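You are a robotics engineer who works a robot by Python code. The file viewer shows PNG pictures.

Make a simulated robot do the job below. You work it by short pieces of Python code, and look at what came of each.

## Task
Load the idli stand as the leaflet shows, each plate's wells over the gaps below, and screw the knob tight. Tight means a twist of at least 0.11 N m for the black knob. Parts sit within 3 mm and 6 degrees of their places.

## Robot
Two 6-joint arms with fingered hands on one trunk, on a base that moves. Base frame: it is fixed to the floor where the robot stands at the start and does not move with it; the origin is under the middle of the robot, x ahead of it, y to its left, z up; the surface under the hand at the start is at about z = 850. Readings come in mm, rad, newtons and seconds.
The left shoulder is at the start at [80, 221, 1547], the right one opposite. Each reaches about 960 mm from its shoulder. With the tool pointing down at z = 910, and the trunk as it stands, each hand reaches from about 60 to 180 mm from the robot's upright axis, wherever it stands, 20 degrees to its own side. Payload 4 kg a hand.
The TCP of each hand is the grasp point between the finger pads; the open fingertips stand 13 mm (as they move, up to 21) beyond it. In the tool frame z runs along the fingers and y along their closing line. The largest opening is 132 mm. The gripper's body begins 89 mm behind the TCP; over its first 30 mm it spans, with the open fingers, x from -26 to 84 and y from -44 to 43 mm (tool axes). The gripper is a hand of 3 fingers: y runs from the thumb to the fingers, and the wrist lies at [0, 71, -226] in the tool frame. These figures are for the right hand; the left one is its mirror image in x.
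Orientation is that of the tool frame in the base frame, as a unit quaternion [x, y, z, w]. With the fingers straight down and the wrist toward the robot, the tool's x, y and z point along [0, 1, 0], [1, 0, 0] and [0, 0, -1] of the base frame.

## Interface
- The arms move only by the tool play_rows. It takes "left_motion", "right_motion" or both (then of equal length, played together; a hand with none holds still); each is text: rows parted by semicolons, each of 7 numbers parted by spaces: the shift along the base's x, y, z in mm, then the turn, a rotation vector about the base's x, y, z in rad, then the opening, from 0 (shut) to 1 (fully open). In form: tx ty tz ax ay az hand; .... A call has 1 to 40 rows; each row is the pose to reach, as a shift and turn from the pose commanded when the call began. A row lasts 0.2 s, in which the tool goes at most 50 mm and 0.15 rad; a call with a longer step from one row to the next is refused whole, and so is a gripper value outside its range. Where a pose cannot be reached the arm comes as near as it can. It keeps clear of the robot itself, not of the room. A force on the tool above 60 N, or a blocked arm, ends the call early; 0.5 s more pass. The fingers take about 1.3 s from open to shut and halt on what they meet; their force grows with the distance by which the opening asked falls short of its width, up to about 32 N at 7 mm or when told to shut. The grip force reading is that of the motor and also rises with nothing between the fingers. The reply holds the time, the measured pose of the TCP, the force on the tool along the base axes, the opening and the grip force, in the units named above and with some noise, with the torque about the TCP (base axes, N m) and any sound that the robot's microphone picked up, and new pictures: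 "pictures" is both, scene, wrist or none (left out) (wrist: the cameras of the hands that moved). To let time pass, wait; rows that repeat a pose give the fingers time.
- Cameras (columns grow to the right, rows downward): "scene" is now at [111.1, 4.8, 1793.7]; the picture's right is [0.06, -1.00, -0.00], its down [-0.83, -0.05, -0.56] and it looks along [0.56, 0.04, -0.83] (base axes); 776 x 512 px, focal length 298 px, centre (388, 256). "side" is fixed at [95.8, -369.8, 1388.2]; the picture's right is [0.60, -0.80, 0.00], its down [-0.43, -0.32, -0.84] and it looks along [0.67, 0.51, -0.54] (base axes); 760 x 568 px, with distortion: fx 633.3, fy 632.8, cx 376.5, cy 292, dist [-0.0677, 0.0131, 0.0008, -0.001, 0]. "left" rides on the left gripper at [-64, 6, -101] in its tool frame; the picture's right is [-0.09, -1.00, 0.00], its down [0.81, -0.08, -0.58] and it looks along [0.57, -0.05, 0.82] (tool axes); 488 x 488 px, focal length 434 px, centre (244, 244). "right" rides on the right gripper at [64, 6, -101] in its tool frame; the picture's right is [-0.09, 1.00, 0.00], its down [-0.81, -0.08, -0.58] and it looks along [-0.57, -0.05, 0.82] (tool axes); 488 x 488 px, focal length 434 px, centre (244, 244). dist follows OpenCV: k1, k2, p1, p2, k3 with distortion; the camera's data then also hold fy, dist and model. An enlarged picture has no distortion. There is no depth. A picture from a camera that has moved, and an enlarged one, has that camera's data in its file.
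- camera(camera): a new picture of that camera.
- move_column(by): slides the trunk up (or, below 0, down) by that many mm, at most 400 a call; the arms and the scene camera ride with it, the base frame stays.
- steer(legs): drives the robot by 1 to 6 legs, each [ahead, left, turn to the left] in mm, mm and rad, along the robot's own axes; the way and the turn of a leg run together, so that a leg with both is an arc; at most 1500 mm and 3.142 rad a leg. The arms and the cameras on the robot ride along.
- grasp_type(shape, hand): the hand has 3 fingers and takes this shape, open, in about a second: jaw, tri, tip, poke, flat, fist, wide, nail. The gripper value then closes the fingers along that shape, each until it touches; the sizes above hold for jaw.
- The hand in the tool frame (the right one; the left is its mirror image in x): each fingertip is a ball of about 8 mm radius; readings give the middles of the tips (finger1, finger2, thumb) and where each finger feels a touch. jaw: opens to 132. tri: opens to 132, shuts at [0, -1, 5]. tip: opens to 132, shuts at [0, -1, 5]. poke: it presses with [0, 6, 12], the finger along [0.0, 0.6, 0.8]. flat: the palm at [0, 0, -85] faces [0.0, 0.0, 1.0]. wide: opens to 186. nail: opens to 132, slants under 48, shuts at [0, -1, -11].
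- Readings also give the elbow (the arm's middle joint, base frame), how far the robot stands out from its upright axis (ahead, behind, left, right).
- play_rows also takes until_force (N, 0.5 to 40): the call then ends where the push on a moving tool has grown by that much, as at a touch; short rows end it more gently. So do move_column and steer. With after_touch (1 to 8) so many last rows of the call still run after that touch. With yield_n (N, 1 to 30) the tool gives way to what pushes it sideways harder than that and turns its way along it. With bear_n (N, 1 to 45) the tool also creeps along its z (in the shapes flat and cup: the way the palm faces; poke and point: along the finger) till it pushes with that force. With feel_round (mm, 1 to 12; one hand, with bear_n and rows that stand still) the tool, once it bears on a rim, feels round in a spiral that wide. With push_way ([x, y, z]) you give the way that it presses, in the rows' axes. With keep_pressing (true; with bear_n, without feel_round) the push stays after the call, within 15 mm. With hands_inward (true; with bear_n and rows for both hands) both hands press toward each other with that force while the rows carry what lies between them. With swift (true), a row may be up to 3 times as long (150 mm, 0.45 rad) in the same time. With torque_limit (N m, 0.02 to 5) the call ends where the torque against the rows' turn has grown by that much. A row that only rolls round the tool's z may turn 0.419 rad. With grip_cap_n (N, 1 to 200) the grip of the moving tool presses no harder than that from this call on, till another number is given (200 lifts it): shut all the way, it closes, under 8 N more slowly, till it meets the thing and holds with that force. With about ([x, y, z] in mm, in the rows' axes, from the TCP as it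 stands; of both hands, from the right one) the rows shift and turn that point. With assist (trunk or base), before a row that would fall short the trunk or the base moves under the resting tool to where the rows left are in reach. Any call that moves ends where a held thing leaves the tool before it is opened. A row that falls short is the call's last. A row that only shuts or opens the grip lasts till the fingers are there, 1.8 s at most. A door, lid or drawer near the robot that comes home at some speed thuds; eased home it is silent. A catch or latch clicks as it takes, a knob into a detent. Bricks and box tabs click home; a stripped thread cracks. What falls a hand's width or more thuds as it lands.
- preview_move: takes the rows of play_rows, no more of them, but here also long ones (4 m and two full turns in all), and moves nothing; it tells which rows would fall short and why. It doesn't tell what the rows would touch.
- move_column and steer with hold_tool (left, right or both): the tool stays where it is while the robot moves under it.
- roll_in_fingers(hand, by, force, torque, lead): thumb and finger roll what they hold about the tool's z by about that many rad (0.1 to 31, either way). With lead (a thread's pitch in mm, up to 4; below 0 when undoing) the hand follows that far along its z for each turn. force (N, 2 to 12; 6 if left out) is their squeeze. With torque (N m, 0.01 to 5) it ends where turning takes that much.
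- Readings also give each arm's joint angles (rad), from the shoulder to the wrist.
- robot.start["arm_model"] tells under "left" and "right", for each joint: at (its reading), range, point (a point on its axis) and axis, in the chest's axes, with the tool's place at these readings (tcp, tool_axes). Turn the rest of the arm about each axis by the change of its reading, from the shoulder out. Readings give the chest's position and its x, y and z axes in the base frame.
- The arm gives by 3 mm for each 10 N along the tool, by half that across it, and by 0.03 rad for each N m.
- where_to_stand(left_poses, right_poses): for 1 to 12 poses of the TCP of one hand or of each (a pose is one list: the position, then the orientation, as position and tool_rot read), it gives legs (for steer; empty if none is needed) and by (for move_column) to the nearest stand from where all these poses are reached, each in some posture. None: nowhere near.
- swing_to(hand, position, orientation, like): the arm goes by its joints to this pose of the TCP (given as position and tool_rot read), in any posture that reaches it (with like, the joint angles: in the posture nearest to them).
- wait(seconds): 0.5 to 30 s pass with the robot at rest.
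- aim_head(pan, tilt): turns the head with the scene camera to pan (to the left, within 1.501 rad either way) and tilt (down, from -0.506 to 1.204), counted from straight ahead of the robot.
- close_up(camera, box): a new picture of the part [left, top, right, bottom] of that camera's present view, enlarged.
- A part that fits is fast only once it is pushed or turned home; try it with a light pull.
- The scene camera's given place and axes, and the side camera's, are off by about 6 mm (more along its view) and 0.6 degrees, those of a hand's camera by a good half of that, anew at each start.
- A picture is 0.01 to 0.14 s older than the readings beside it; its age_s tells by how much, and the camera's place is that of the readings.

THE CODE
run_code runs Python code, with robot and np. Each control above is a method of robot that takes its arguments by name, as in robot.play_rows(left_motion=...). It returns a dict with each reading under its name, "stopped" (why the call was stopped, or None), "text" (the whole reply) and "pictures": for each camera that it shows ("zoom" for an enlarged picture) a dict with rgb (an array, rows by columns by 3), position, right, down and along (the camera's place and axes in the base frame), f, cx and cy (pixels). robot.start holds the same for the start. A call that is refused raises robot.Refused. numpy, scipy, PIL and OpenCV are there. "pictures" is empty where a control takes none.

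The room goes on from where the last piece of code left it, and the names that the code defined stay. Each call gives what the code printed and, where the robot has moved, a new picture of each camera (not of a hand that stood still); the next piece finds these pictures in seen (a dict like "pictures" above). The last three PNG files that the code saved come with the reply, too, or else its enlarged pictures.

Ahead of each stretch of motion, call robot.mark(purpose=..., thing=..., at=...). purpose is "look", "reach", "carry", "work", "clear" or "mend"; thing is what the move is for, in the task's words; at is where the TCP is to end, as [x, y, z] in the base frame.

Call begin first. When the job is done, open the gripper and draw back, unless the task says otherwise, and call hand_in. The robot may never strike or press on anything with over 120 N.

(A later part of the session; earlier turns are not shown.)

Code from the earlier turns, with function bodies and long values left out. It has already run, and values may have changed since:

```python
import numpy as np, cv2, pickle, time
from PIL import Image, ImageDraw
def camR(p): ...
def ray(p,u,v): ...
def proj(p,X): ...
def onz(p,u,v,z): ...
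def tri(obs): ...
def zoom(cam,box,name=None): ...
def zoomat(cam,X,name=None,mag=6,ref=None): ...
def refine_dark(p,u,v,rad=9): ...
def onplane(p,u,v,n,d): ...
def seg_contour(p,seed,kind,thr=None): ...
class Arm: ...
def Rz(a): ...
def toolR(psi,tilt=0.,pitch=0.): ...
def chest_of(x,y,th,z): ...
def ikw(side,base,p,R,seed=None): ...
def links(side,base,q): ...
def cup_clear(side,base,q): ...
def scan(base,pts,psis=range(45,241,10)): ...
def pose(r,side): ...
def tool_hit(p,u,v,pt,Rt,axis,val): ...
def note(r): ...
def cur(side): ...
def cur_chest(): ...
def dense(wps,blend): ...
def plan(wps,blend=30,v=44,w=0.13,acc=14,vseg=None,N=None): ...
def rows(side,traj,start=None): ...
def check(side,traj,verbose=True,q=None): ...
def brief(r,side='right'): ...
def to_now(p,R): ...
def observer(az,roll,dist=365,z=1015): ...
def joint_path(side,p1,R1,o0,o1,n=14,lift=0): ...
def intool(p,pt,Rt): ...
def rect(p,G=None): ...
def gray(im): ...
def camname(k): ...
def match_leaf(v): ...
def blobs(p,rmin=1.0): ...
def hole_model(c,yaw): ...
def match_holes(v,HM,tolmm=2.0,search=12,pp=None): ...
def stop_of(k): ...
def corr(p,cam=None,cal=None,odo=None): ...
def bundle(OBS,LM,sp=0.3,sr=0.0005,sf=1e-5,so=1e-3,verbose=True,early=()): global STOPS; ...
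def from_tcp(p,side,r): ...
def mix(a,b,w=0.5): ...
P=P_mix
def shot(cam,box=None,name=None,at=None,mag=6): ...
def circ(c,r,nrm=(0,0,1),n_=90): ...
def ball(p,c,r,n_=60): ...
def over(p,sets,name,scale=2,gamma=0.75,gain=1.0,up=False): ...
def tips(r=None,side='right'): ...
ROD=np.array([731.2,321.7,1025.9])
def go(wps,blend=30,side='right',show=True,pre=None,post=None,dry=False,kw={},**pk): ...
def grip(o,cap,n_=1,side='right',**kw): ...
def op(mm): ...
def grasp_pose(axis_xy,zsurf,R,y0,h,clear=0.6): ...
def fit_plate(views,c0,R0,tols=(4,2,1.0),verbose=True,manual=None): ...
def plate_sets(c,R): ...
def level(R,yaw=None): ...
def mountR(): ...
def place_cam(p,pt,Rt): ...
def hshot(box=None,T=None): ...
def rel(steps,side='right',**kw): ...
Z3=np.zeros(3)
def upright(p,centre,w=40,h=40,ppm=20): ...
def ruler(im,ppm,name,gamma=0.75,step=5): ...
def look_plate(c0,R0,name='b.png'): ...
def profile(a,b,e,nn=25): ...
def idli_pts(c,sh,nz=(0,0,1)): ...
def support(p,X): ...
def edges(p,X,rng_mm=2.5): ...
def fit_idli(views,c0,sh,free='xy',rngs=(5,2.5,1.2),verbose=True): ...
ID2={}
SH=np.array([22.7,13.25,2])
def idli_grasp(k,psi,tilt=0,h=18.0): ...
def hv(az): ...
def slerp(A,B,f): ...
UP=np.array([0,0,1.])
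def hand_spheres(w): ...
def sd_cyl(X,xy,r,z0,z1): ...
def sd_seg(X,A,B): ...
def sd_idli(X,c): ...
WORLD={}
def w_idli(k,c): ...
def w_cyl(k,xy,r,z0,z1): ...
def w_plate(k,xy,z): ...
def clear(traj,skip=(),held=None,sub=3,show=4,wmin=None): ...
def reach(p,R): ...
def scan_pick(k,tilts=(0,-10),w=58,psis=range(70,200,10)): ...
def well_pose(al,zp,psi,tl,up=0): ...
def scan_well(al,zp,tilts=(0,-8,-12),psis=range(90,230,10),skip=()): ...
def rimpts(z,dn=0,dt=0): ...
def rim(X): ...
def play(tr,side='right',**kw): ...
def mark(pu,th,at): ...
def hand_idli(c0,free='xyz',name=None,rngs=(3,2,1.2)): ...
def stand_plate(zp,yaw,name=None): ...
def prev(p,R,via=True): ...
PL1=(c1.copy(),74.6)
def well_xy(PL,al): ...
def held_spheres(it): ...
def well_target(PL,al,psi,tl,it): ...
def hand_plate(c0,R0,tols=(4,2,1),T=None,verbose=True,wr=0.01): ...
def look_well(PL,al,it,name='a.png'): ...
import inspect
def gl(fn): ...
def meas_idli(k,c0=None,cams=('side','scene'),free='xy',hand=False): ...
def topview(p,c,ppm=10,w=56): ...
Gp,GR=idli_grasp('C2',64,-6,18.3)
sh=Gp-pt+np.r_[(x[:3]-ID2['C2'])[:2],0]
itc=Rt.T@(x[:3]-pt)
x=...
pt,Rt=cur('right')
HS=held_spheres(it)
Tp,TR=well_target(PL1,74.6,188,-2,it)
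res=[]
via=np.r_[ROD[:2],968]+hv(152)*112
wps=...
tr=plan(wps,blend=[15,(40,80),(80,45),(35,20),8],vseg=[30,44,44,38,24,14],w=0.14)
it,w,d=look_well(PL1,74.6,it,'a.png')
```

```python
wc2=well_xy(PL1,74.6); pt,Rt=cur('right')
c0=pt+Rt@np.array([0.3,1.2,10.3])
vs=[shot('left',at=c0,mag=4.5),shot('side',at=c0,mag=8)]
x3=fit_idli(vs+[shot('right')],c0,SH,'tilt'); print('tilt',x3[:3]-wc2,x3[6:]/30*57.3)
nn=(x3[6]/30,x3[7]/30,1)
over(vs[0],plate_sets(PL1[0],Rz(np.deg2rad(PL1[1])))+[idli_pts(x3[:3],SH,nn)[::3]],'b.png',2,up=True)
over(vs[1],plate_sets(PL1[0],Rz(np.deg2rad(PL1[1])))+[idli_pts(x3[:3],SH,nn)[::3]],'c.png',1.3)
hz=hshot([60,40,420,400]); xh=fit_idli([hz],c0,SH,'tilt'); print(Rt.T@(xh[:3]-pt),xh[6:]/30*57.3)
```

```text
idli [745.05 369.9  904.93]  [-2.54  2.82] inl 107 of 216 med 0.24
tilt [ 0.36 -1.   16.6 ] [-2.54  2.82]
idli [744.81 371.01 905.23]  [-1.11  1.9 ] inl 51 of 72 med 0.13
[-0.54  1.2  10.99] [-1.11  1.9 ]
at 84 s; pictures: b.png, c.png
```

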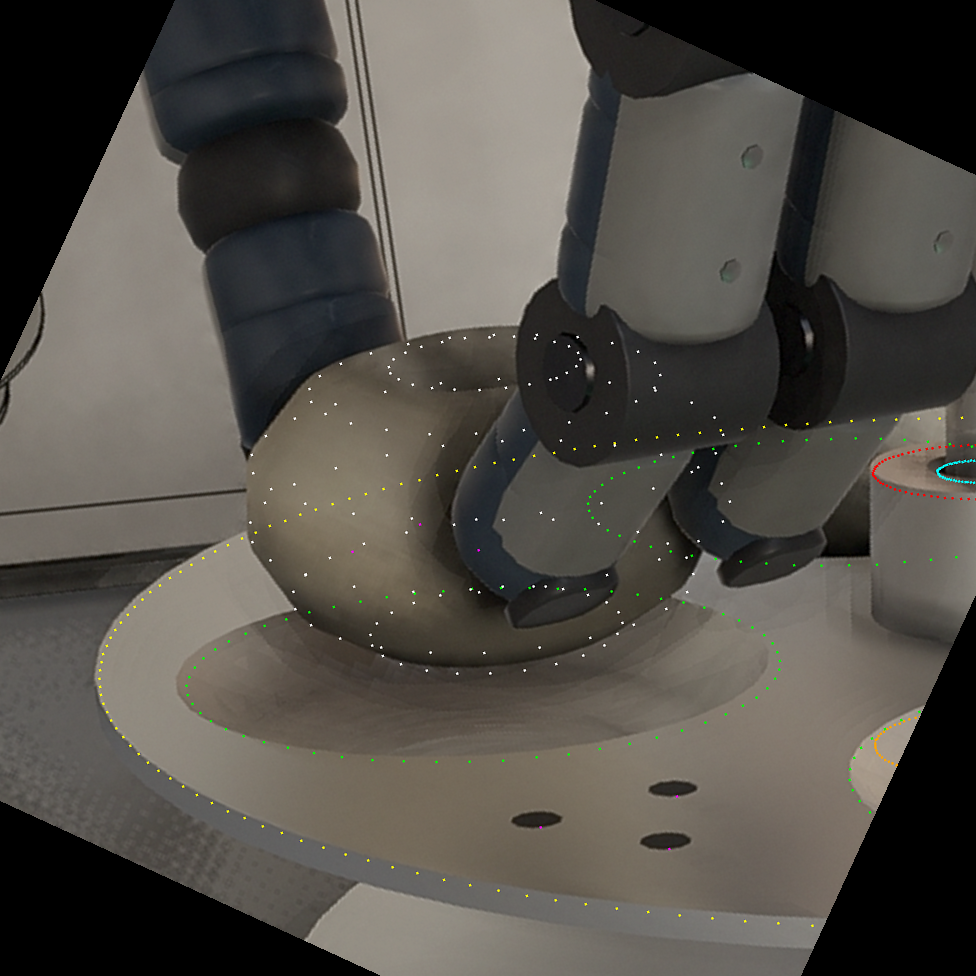

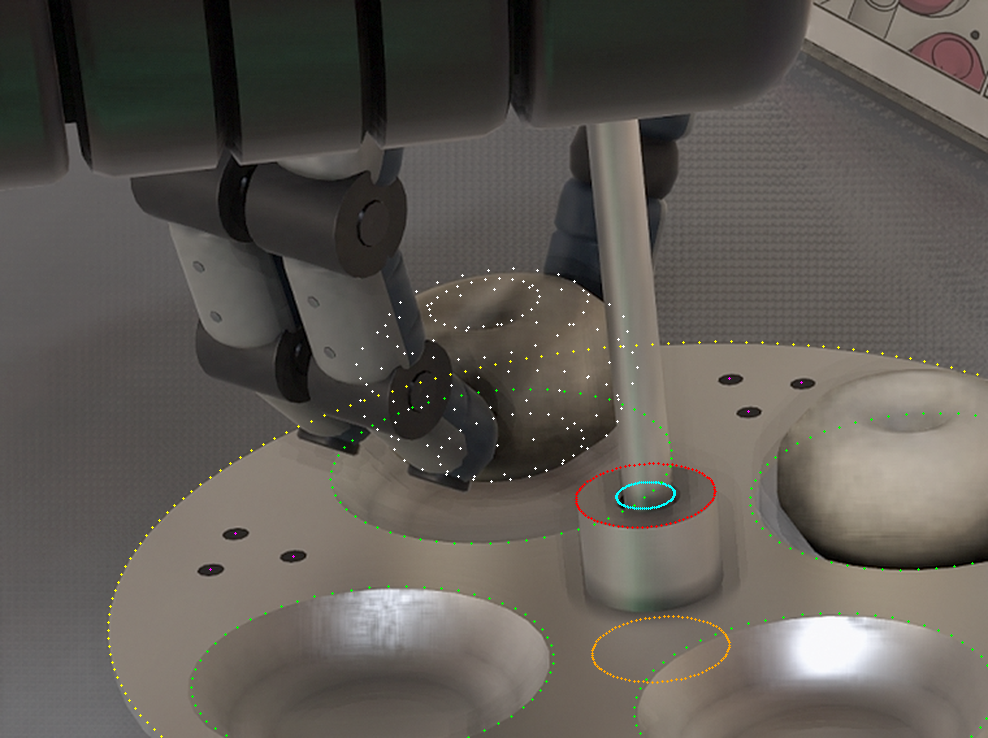

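```python
sh=np.array([-0.7,1.3,-11.0])
mark('carry','cream idli',pt+sh)
r=rel([(sh*[0.8,0.8,0.45],Z3,0),(sh*[1,1,0.85],Z3,0),(sh,Z3,0)],until_force=2.5)
pt,Rt=cur('right'); c0=pt+Rt@np.array([0.3,1.2,10.3])
vs=[shot('left',at=c0,mag=4.5),shot('side',at=c0,mag=8)]
x3=fit_idli(vs+[shot('right')],c0,SH,'tilt'); print('tilt',x3[:3]-wc2,x3[6:]/30*57.3)
nn=(x3[6]/30,x3[7]/30,1)
over(vs[0],plate_sets(PL1[0],Rz(np.deg2rad(PL1[1])))+[idli_pts(x3[:3],SH,nn)[::3]],'b.png',2,up=True)
it_,w,d=look_well(PL1,74.6,it,'a.png')
```

```text
t 84.7 stopped None | p [744.2 371.9 903.8] F [1.1, -0.5, 1.3] T [-0.03, -0.02, 0.0] open 35.8 grip 3.5
    right_touch: [[12.3, 23.6, 10.3], [-8.0, 22.3, 5.9], [-0.1, -20.5, 4.8]]
idli [743.9  371.88 893.71]  [-4.71  2.79] inl 86 of 216 med 0.34
tilt [-0.79  0.99  5.37] [-4.71  2.79]
idli [743.08 373.06 891.82]   inl 37 of 72 med 0.23
   idli in tool [-0.97  0.97 12.01]
plate c [731.68 324.77 884.1 ] normal(deg) [-0.12  0.01] wells at 74.6 n [3, 0, 0, 0, 1] rms 0.17
   well - idli [ 1.95  0.2  -7.7 ] tcp over plate 19.7
at 85 s; pictures: scene, right, side, b.png, a.png
```

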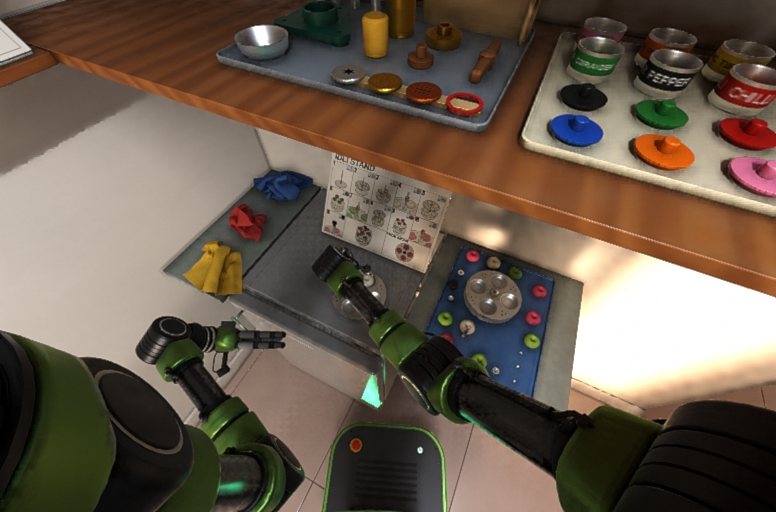

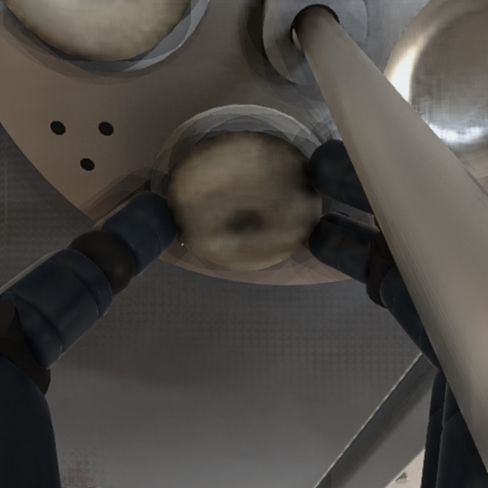

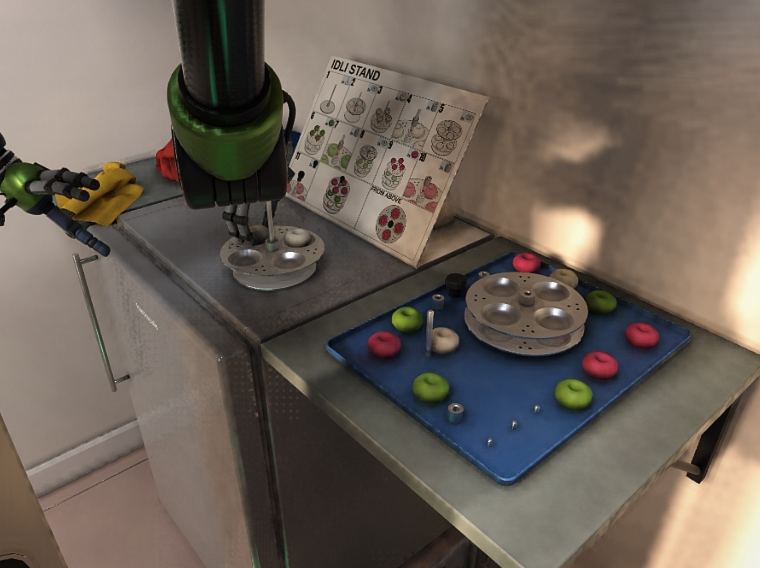

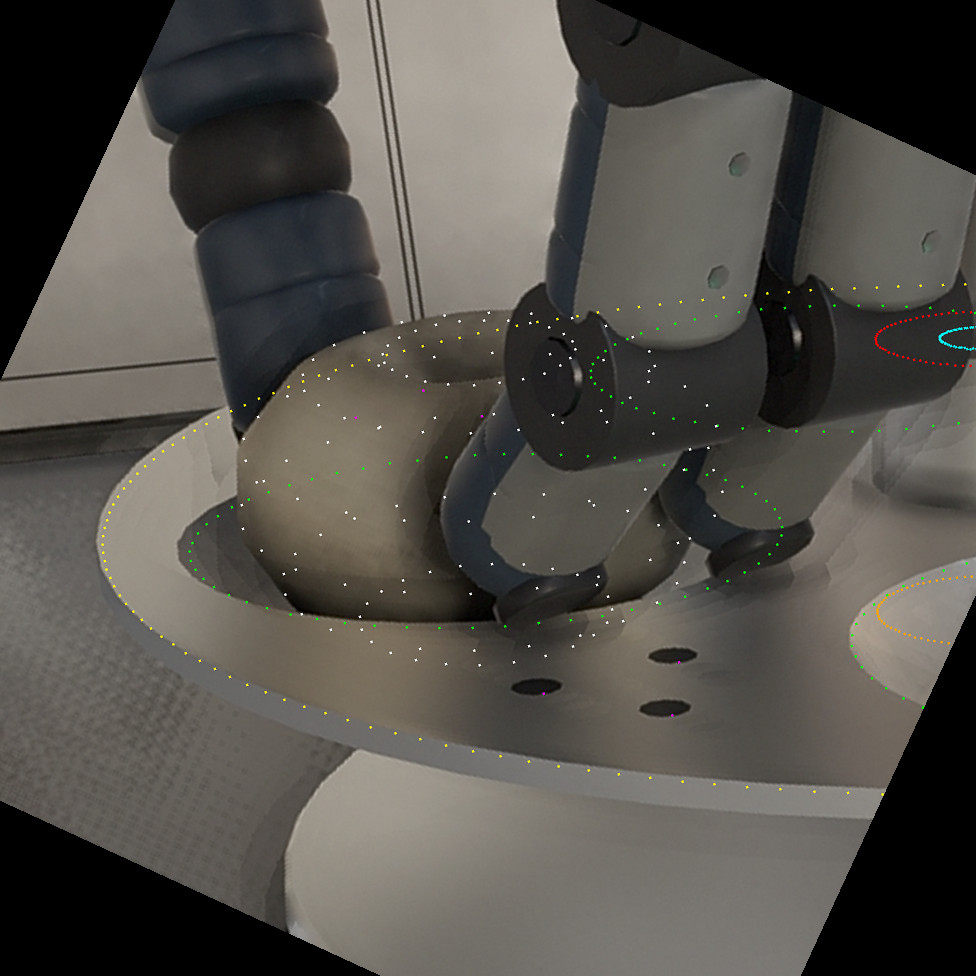

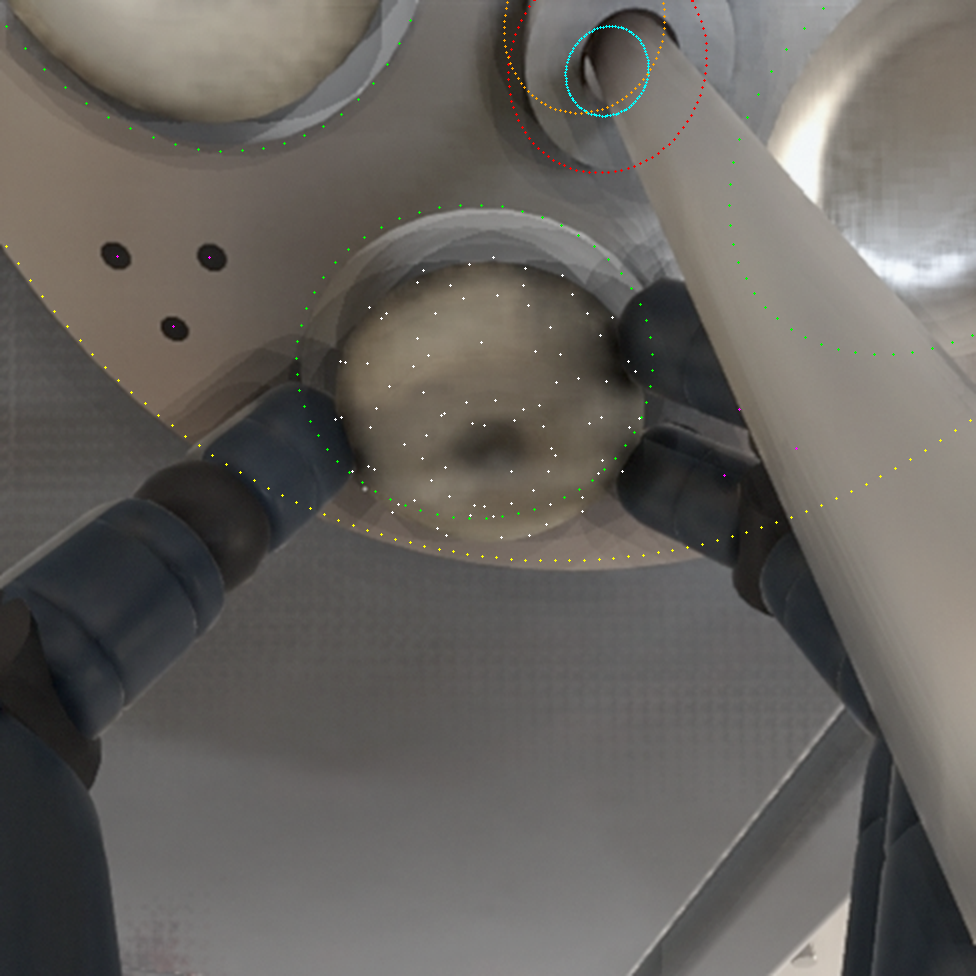

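```python
w_idli('I1b',np.r_[wc2[:2],891.0])
scan_pick('C4',tilts=(-10,-12),w=56,psis=range(70,110,5))
pt,Rt=cur('right')
Gp,GR=idli_grasp('C4',85,-10,18.5)
p0=pt+UP*1.3
res=[]
for az,rad,zz,ps in [(a_,b_,c_,d_) for a_ in (10,25,40) for b_ in (100,115) for c_ in (975,995) for d_ in (160,175,188)]:
    via=np.r_[ROD[:2],zz]+hv(az)*rad
    wps=[(p0,Rt,op(52)),(p0+UP*50+hv(75)*6,Rt,op(52)),(via,toolR(ps,-2),op(52)),(np.array([905,110,985.]),toolR(112,-9),op(56)),(Gp+UP*85+hv(150)*12,GR,op(56)),(Gp+UP*32,GR,op(56)),(Gp,GR,op(56))]
    tr=plan(wps,blend=[(20,30),(40,60),60,(70,35),12],vseg=[28,40,44,44,36,16],w=0.14)
    o=clear(tr[2:-4],skip=('floor','P1','I1b'),show=0); ck=check('right',tr,verbose=False)
    res.append((round(o[0][0],1),o[0][1:],az,rad,zz,ps,len(tr),round(max(c_[0] for c_ in ck),1),round(min(c_[1] for c_ in ck),2)))
for a_ in sorted(res,key=lambda a:-a[0])[:12]: print(a_)
```

```text
C4 -10 80:6(R4) 85:6(R4) 90:5(R4) 95:5(R4) 100:3(rim) 105:-0(rim)
C4 -12 75:4(R4) 80:6(R4) 85:6(R4) 90:5(R4) 95:5(R4) 100:3(rim) 105:-0(rim)
(np.float64(15.7), ('leaflet', 'f2nail', 11.0), 10, 115, 995, 160, 23, np.float64(0.0), np.float64(0.37))
(np.float64(15.5), ('leaflet', 'f2nail', 11.3), 25, 100, 975, 160, 23, np.float64(0.0), np.float64(0.37))
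(np.float64(15.4), ('leaflet', 'f2nail', 11.0), 25, 100, 995, 160, 23, np.float64(0.0), np.float64(0.37))
(np.float64(15.4), ('leaflet', 'f2nail', 12.3), 40, 115, 995, 188, 24, np.float64(0.0), np.float64(0.37))
(np.float64(15.1), ('leaflet', 'f2nail', 11.3), 40, 100, 995, 175, 23, np.float64(0.0), np.float64(0.37))
(np.float64(15.1), ('leaflet', 'f2nail', 11.3), 40, 115, 975, 160, 23, np.float64(0.0), np.float64(0.37))
(np.float64(15.1), ('leaflet', 'f2nail', 11.3), 40, 115, 995, 160, 23, np.float64(0.0), np.float64(0.37))
(np.float64(15.0), ('leaflet', 'f2nail', 11.3), 25, 115, 995, 160, 23, np.float64(0.0), np.float64(0.37))
(np.float64(14.9), ('leaflet', 'f2nail', 11.3), 25, 100, 975, 175, 23, np.float64(0.0), np.float64(0.37))
(np.float64(14.8), ('leaflet', 'f2nail', 11.3), 25, 100, 995, 175, 23, np.float64(0.0), np.float64(0.37))
(np.float64(14.8), ('leaflet', 'f2nail', 11.3), 40, 100, 975, 175, 23, np.float64(0.0), np.float64(0.37))
(np.float64(14.7), ('leaflet', 'thnail', 9.3), 25, 115, 975, 160, 23, np.float64(0.0), np.float64(0.37))
at 85 s; pictures: none, as the robot has not moved
```

```python
via=np.r_[ROD[:2],985]+hv(27)*112
wps=[(p0,Rt,op(52)),(p0+UP*52+hv(75)*8,Rt,op(52)),(via,toolR(163,-2),op(52)),(np.array([858,130,990.]),toolR(118,-8),op(56)),(Gp+UP*90+hv(130)*10,GR,op(56)),(Gp+UP*32,GR,op(56)),(Gp,GR,op(56))]
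tr=plan(wps,blend=[(20,30),(35,50),70,(70,35),12],vseg=[28,40,44,44,36,16],w=0.14)
for p,R,o in tr: print(p,round(np.rad2deg(np.arctan2(R[1,1],R[0,1]))%360,1),round(o*132,1))
clear(tr[2:-4],skip=('floor','P1','I1b'),show=5); clear(tr[-5:],skip=('floor',),show=5); clear([(p0,Rt,op(52))]+tr[:3],skip=('floor','P1'),show=5)
check('right',tr); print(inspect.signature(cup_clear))
```

```text
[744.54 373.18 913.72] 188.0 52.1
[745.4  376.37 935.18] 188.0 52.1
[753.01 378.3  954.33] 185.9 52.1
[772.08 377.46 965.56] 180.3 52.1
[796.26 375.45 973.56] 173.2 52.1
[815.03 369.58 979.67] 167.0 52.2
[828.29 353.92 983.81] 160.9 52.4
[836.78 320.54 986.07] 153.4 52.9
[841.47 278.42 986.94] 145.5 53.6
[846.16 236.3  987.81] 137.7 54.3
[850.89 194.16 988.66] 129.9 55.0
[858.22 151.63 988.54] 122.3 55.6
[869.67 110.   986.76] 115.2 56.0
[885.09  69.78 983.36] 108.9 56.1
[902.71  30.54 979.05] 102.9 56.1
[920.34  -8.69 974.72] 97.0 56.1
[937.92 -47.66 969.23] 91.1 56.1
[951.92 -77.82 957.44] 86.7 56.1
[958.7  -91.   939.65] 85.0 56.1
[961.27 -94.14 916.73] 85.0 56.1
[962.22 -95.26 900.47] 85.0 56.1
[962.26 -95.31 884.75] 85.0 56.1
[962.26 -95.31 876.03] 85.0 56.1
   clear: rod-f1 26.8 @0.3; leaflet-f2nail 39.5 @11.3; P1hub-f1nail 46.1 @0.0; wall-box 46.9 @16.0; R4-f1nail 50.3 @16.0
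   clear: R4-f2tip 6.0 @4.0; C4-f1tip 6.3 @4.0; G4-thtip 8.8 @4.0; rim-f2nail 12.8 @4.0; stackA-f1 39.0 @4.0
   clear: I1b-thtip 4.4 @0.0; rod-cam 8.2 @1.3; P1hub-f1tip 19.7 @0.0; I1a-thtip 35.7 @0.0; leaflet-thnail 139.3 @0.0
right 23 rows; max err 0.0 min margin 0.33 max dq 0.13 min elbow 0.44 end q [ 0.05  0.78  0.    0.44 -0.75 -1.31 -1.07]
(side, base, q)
at 85 s; pictures: none, as the robot has not moved
```

```python
BASE_NOW=(223.7,116.4,0.166,1488)
print('cupboard',[cup_clear('right',BASE_NOW,reach(p,R)[1]) for p,R,o in (tr[10],tr[15],tr[18],tr[-1])])
def release(th,w_=52,lift=np.zeros(3)):
    pt,Rt=cur('right'); mark('clear',th,pt+lift)
    return rel([(lift,Z3,op(w_))])
def arrive(k,th,tr,Gp,tol=3.0,name='a.png',xexp=0.0):
    mark('reach',th,Gp); r=play(tr)
    x=hand_idli(ID2[k],'xy',name=name); pt,Rt=cur('right'); return x,Rt.T@(x[:3]-pt)
r=release('cream idli',52,UP*1.3)
x,itc=arrive('C4','cream idli',tr,Gp)
```

```text
cupboard [np.float64(113.62486687540276), np.float64(108.89816242988302), np.float64(99.46109682404358), np.float64(90.83842276052465)]
t 86.1 stopped None | p [745.9 372.3 905. ] F [0.4, 0.3, -0.1] T [-0.02, -0.01, 0.0] open 51.1 grip 0.1
right 23 rows; max err 0.0 min margin 0.33 max dq 0.13 min elbow 0.45 end q [ 0.05  0.78  0.    0.45 -0.75 -1.31 -1.07]
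t 91.9 stopped None | p [963.6 -95.9 877.4] F [0.5, 0.2, 0.1] T [-0.03, -0.02, 0.0] open 55.2 grip 0.1
   off [ 1.34 -0.59  1.37] [-1.08 -1.85  6.83]
idli [964.9  -93.51 866.05]   inl 37 of 72 med 0.31
   idli in tool [ 0.91  2.5  11.37]
at 92 s; pictures: scene, right, side, a.png
```

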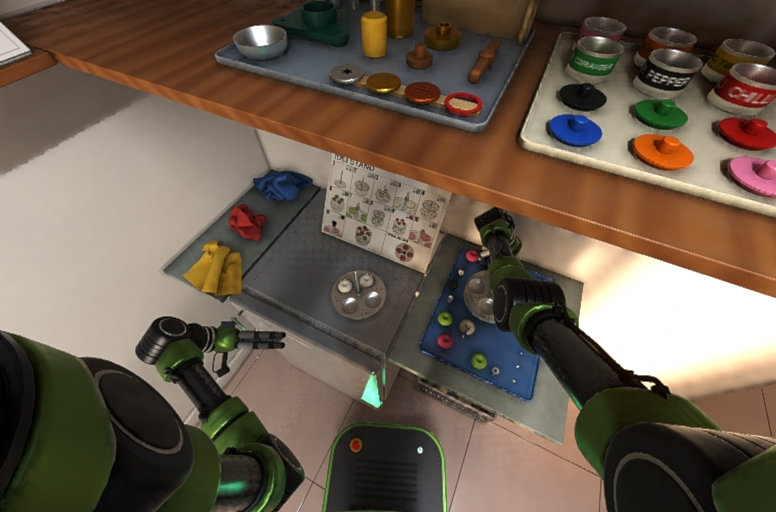

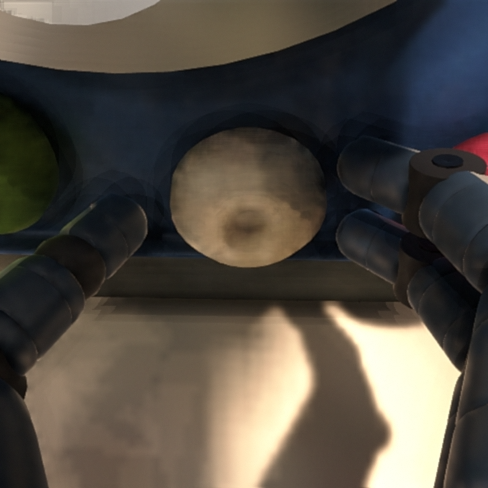

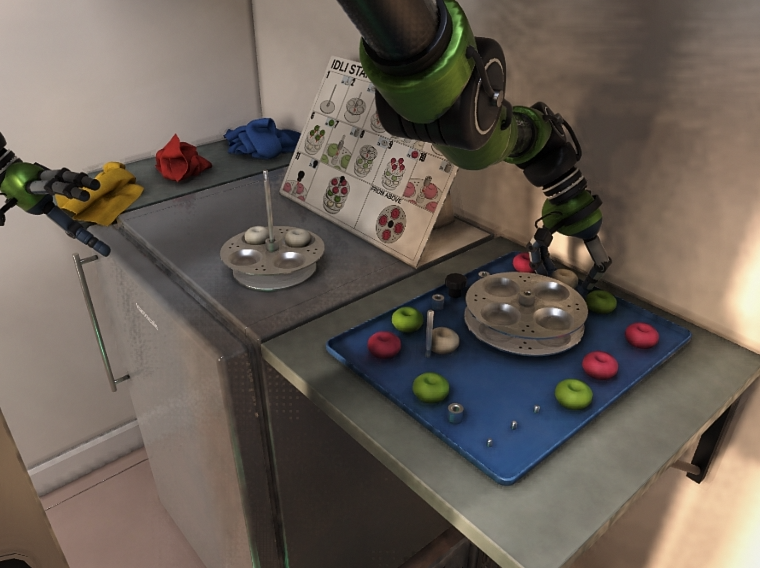

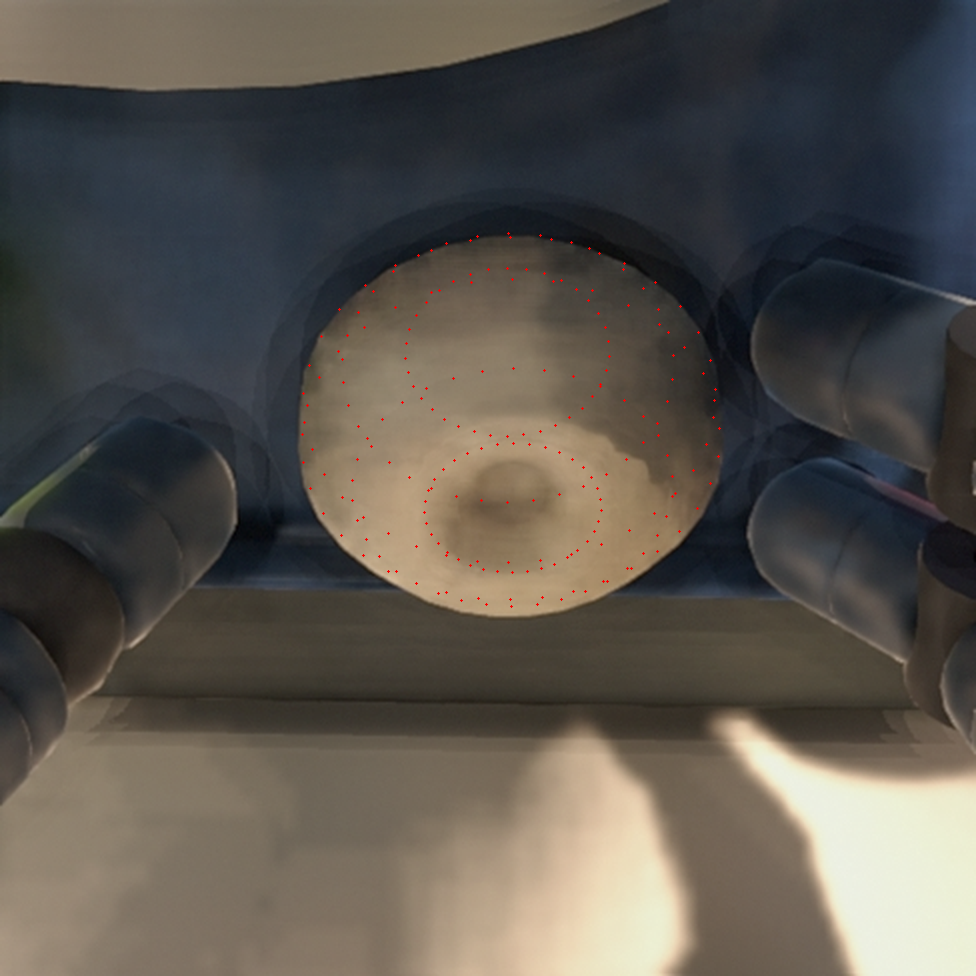

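```python
pt,Rt=cur('right')
r=rel([(Rt@np.array([0,1.0,0.8]),Z3,0)],grip_cap_n=3.5); print(tips(r))
x=hand_idli(x[:3],'xyz'); pt,Rt=cur('right'); it=Rt.T@(x[:3]-pt)
c,R=stand_plate(888.3,74.6,'a.png')
def check_well(PL,al,name=None,cams=('side','scene','left'),free='xyz'):
    wc=well_xy(PL,al); c0=wc+UP*2.5
    vs=[shot(cm,at=c0,mag={'side':10,'scene':12,'left':4.5}[cm]) for cm in cams]
    x=fit_idli(vs,c0,SH,free,rngs=(3,2,1.2),verbose=False); print('  well %.0f: off'%al,x[:3]-wc,'tilt',x[6:]/30*57.3)
    if name:
        ims=[]
        for v_ in vs:
            over(v_,plate_sets(PL[0],Rz(np.deg2rad(PL[1])))+[idli_pts(x[:3],SH,(x[6]/30,x[7]/30,1))[::3]],'tmp.png',1); ims.append(np.asarray(Image.open('tmp.png').convert('RGB').resize((int(480*v_['rgb'].shape[1]/v_['rgb'].shape[0]),480))))
        import os; os.remove('tmp.png'); Image.fromarray(np.hstack(ims)).save(name)
    return x
x_=check_well(PL1,74.6,'b.png',free='tilt'); x_=check_well(PL1,344.6,None,cams=('side','scene'),free='tilt')
```

```text
t 92.7 stopped None | p [961.9 -94.8 875.6] F [-0.8, -0.2, 0.5] T [-0.01, -0.02, 0.0] open 38.0 grip 0.4
    right_touch: [[8.0, 22.5, 7.7], [-8.2, 20.7, 5.2], [-0.8, -21.3, 5.0]]
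[[ 953.9   -65.77  868.45]
 [ 976.29  -68.37  871.96]
 [ 960.18 -122.15  871.75]]
idli [962.93 -93.91 867.06]   inl 58 of 72 med 0.09
   idli in tool [0.56 0.98 8.57]
plate c [731.52 322.38 888.4 ] normal(deg) [0.69 0.16] wells at 74.5 n [11, 12] rms 0.08
  well 75: off [-0.11 -0.27  2.67] tilt [1.44 0.47]
  well 345: off [-0.44  0.49  2.5 ] tilt [1.42 0.79]
at 93 s; pictures: scene, right, side, a.png, b.png
```

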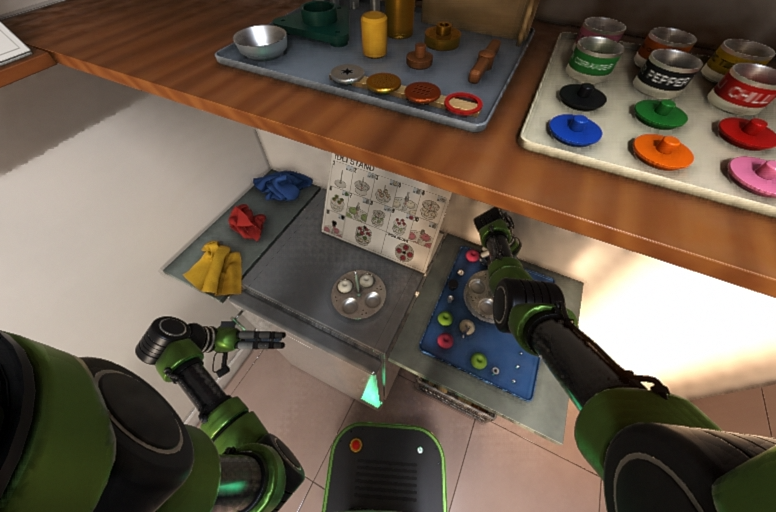

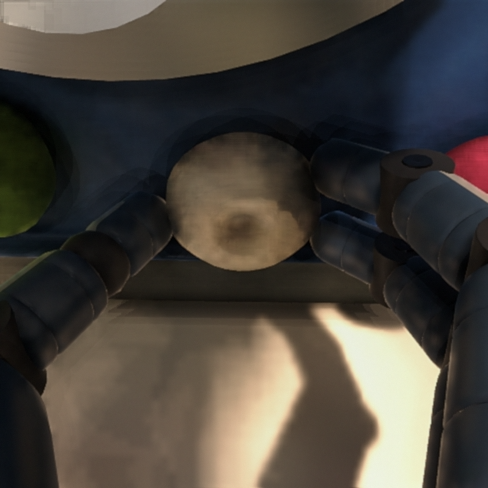

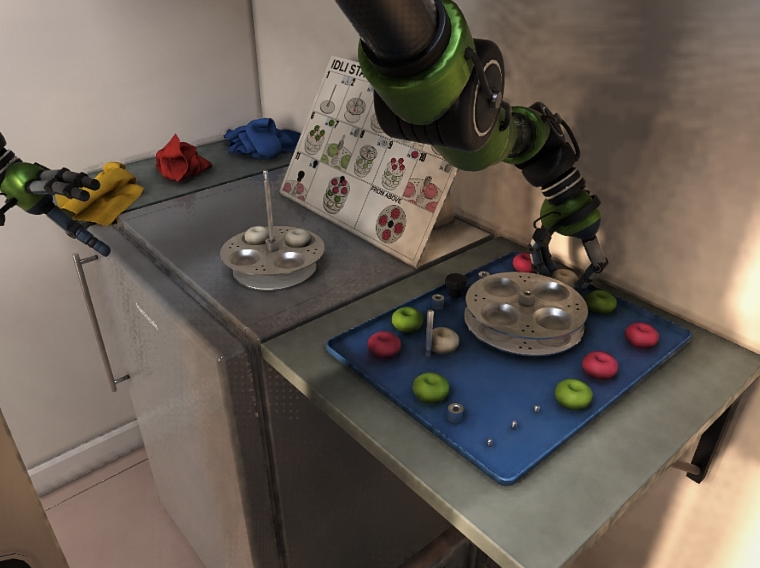

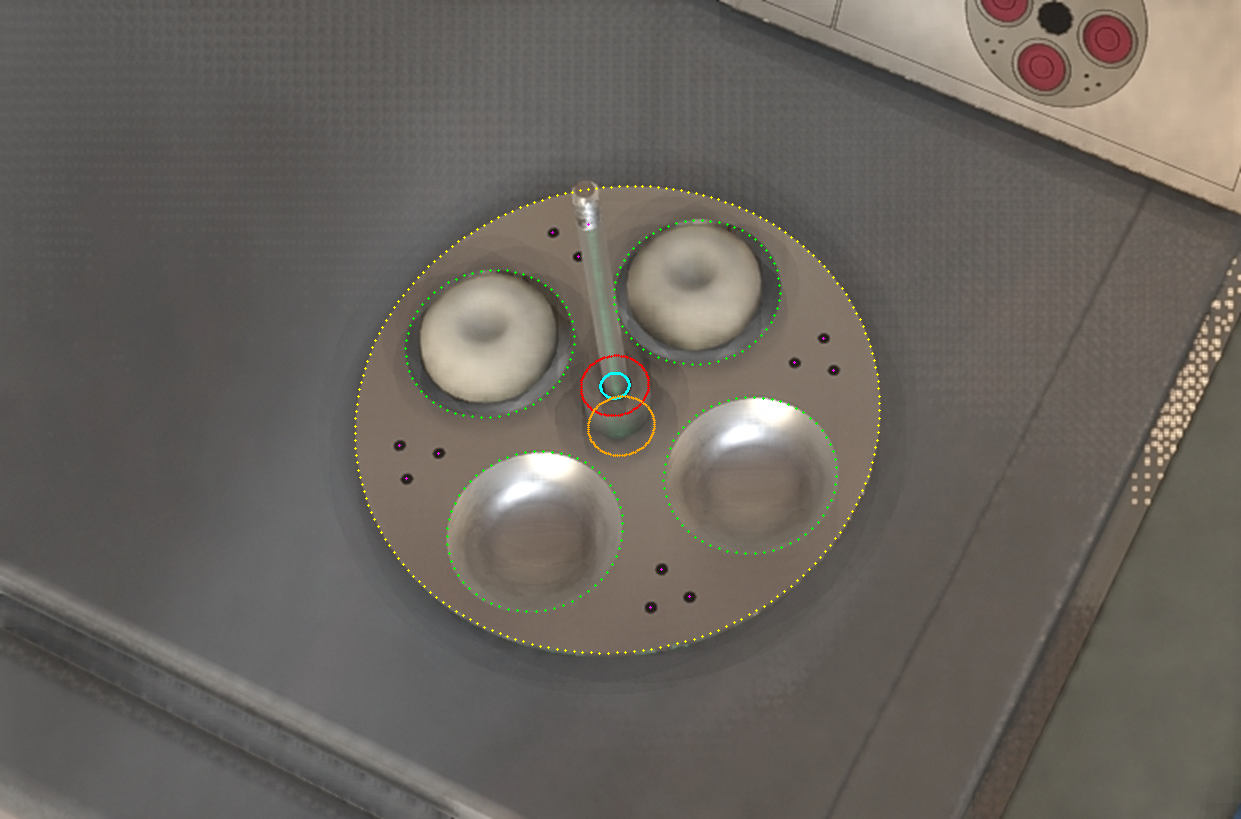

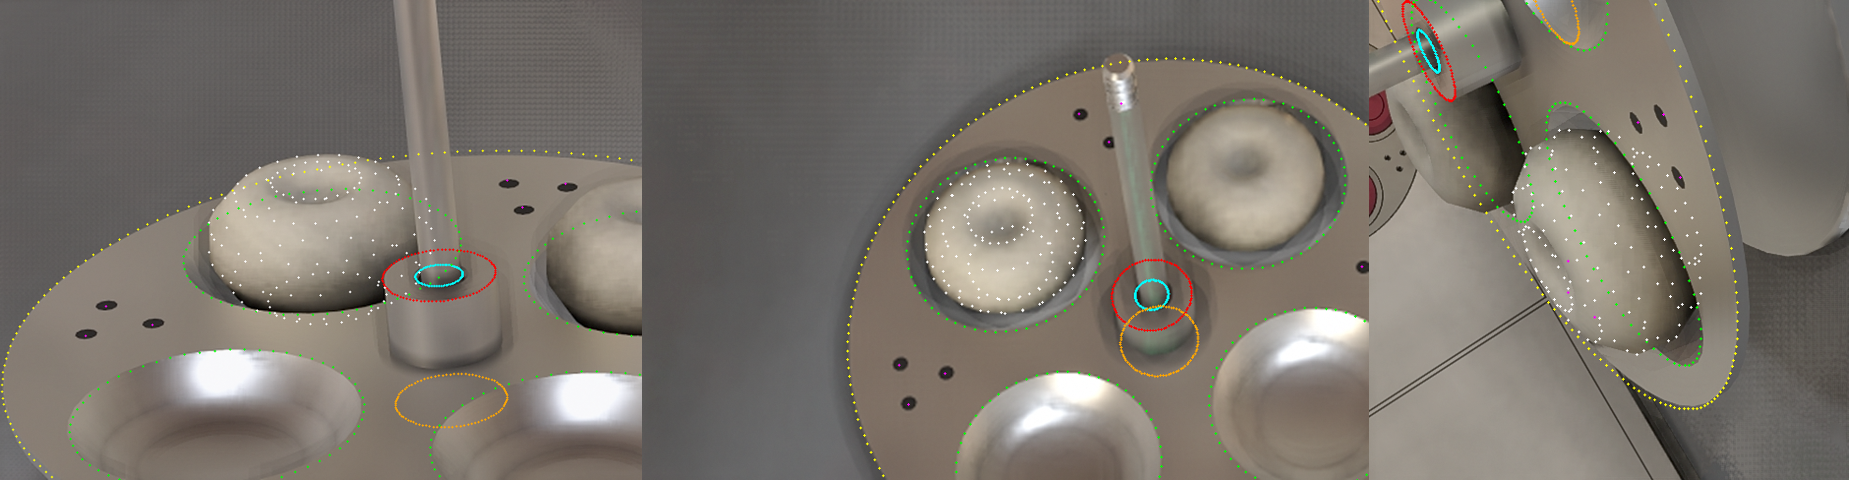

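```python
rr=robot.camera('right'); print({k:rr.get(k) for k in ('right_grip_force','right_opening','right_touch')})
PL1=(np.array([731.45,322.4,888.35]),74.5)
WORLD.pop('C4',None)
it=np.array([0.6,1.1,9.0]); HS=held_spheres(it)
pt,Rt=cur('right')
Tp,TR=well_target(PL1,164.5,122,-10,it); print(Tp)
wps=[(pt,Rt,0),(pt+UP*75+hv(170)*8,Rt,0),(np.array([820,70,975.]),toolR(104,-10),0),(np.r_[Tp[:2],965]+hv(245)*85,TR,0),(Tp+UP*27,TR,0),(Tp+UP*11,TR,0)]
tr=plan(wps,blend=[(35,50),80,(90,45),10],vseg=[34,44,44,30,14],w=0.14)
for p,R,o in tr: print(p,round(np.rad2deg(np.arctan2(R[1,1],R[0,1]))%360,1))
clear(tr[2:],skip=('floor','P1'),held=HS,show=6); clear(tr[:3],skip=('floor',),held=HS); o=check('right',tr)
```

```text
Traceback (most recent call last):
  File "code101", line 1, in <module>
    rr=robot.camera('right'); print({k:rr.get(k) for k in ('right_grip_force','right_opening','right_touch')})
TypeError: Robot.__getattr__.<locals>.call() takes 0 positional arguments but 1 was given
at 93 s; pictures: none, as the robot has not moved
```

```python
rr=robot.camera(camera='right'); print({k:rr.get(k) for k in ('right_grip_force','right_opening','right_touch')})
PL1=(np.array([731.45,322.4,888.35]),74.5)
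WORLD.pop('C4',None)
it=np.array([0.6,1.1,9.0]); HS=held_spheres(it)
pt,Rt=cur('right')
Tp,TR=well_target(PL1,164.5,122,-10,it); print(Tp)
wps=[(pt,Rt,0),(pt+UP*75+hv(170)*8,Rt,0),(np.array([820,70,975.]),toolR(104,-10),0),(np.r_[Tp[:2],965]+hv(245)*85,TR,0),(Tp+UP*27,TR,0),(Tp+UP*11,TR,0)]
tr=plan(wps,blend=[(35,50),80,(90,45),10],vseg=[34,44,44,30,14],w=0.14)
for p,R,o in tr: print(p,round(np.rad2deg(np.arctan2(R[1,1],R[0,1]))%360,1))
clear(tr[2:],skip=('floor','P1'),held=HS,show=6); clear(tr[:3],skip=('floor',),held=HS); o=check('right',tr)
```

```text
{'right_grip_force': None, 'right_opening': None, 'right_touch': None}
[682.74 334.39 906.07]
[961.04 -94.65 883.81] 85.4
[958.85 -94.26 904.65] 85.4
[954.24 -91.49 931.04] 85.7
[941.57 -77.73 948.46] 87.2
[918.75 -50.4  957.02] 90.3
[892.35 -18.21 961.83] 94.0
[865.93  13.98 966.61] 97.6
[839.12  45.98 970.29] 101.2
[811.74  77.65 972.28] 104.5
[783.84 108.92 972.57] 107.7
[755.51 139.77 971.28] 110.7
[727.08 170.53 969.63] 113.7
[698.83 201.44 967.9 ] 116.6
[675.74 232.55 964.77] 119.2
[663.5  258.82 960.24] 120.9
[661.48 285.98 952.79] 121.9
[671.55 310.39 943.02] 122.0
[679.6  327.67 935.74] 122.0
[682.69 334.28 925.26] 122.0
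[682.74 334.39 917.07] 122.0
   clear: P1hub-held 16.6 @17.0; rod-held 22.8 @17.0; I1b-held 27.7 @17.0; stackA-held 29.8 @0.0; R4-held 50.9 @0.0; stackB-held 51.2 @0.0
   clear: rim-held 9.2 @0.0; R4-f2 22.7 @0.0; stackA-held 25.0 @1.3; G4-th 27.2 @0.0
right 20 rows; max err 0.0 min margin 0.09 max dq 0.16 min elbow 0.57 end q [-0.87  0.45  0.    1.14 -0.7  -1.77 -1.11]
at 93 s; pictures: none, as the robot has not moved
```

```python
mark('carry','cream idli',Tp)
r=play([(pt,Rt,0)]+tr)
def look2(PL,al,it,name='a.png',cams=('left','side'),name2='b.png'):
    """idli in hand against its well, by the hand camera and by the standing ones"""
    pt,Rt=cur('right'); wc=well_xy(PL,al); c0=pt+Rt@it
    vs=[shot(cm,at=c0,mag={'left':4.5,'side':8}[cm]) for cm in cams]
    x=fit_idli(vs+[shot('right')],c0,SH,'tilt',verbose=False); print('   3 cams: well - idli',wc-x[:3],'tilt',x[6:]/30*57.3)
    x2=fit_idli(vs,c0,SH,'xyz',verbose=False); print('   2 cams: well - idli',wc-x2[:3])
    over(vs[0],plate_sets(PL[0],Rz(np.deg2rad(PL[1])))+[idli_pts(x[:3],SH,(x[6]/30,x[7]/30,1))[::3]],name2,1.6,up=True)
    it_,w_,d_=look_well(PL,al,it,name); print('   tcp read over plate %.1f'%(pt[2]-wc[2]),' by reading',wc-(pt+Rt@it_))
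    return it_,wc-x[:3],d_
it,d3,d=look2(PL1,164.5,it)
```

```text
right 21 rows; max err 0.0 min margin 0.09 max dq 0.16 min elbow 0.47 end q [-0.87  0.45  0.    1.14 -0.7  -1.77 -1.11]
t 97.8 stopped None | p [682.7 336.3 917.5] F [0.3, -0.1, -0.6] T [0.01, -0.01, -0.02] open 36.5 grip 3.9
    right_touch: [[8.3, 21.9, 5.9], [-8.1, 21.8, 5.4], [0.4, -20.2, 4.7]]
   off [-0.04  1.91  0.43] [-0.78  3.54 -3.18]
   3 cams: well - idli [  0.62  -1.26 -19.49] tilt [2.18 0.57]
   2 cams: well - idli [  0.66  -1.14 -19.56]
idli [683.06 338.21 908.87]   inl 45 of 72 med 0.18
   idli in tool [0.18 1.42 8.73]
plate c [733.79 323.62 887.92] normal(deg) [ 0.5  -0.67] wells at 74.7 n [3, 0, 3, 0, 4] rms 0.21
   well - idli [  2.21  -1.34 -20.37] tcp over plate 29.0
   tcp read over plate 29.1  by reading [ -0.08  -2.36 -20.52]
at 98 s; pictures: scene, right, side, b.png, a.png
```

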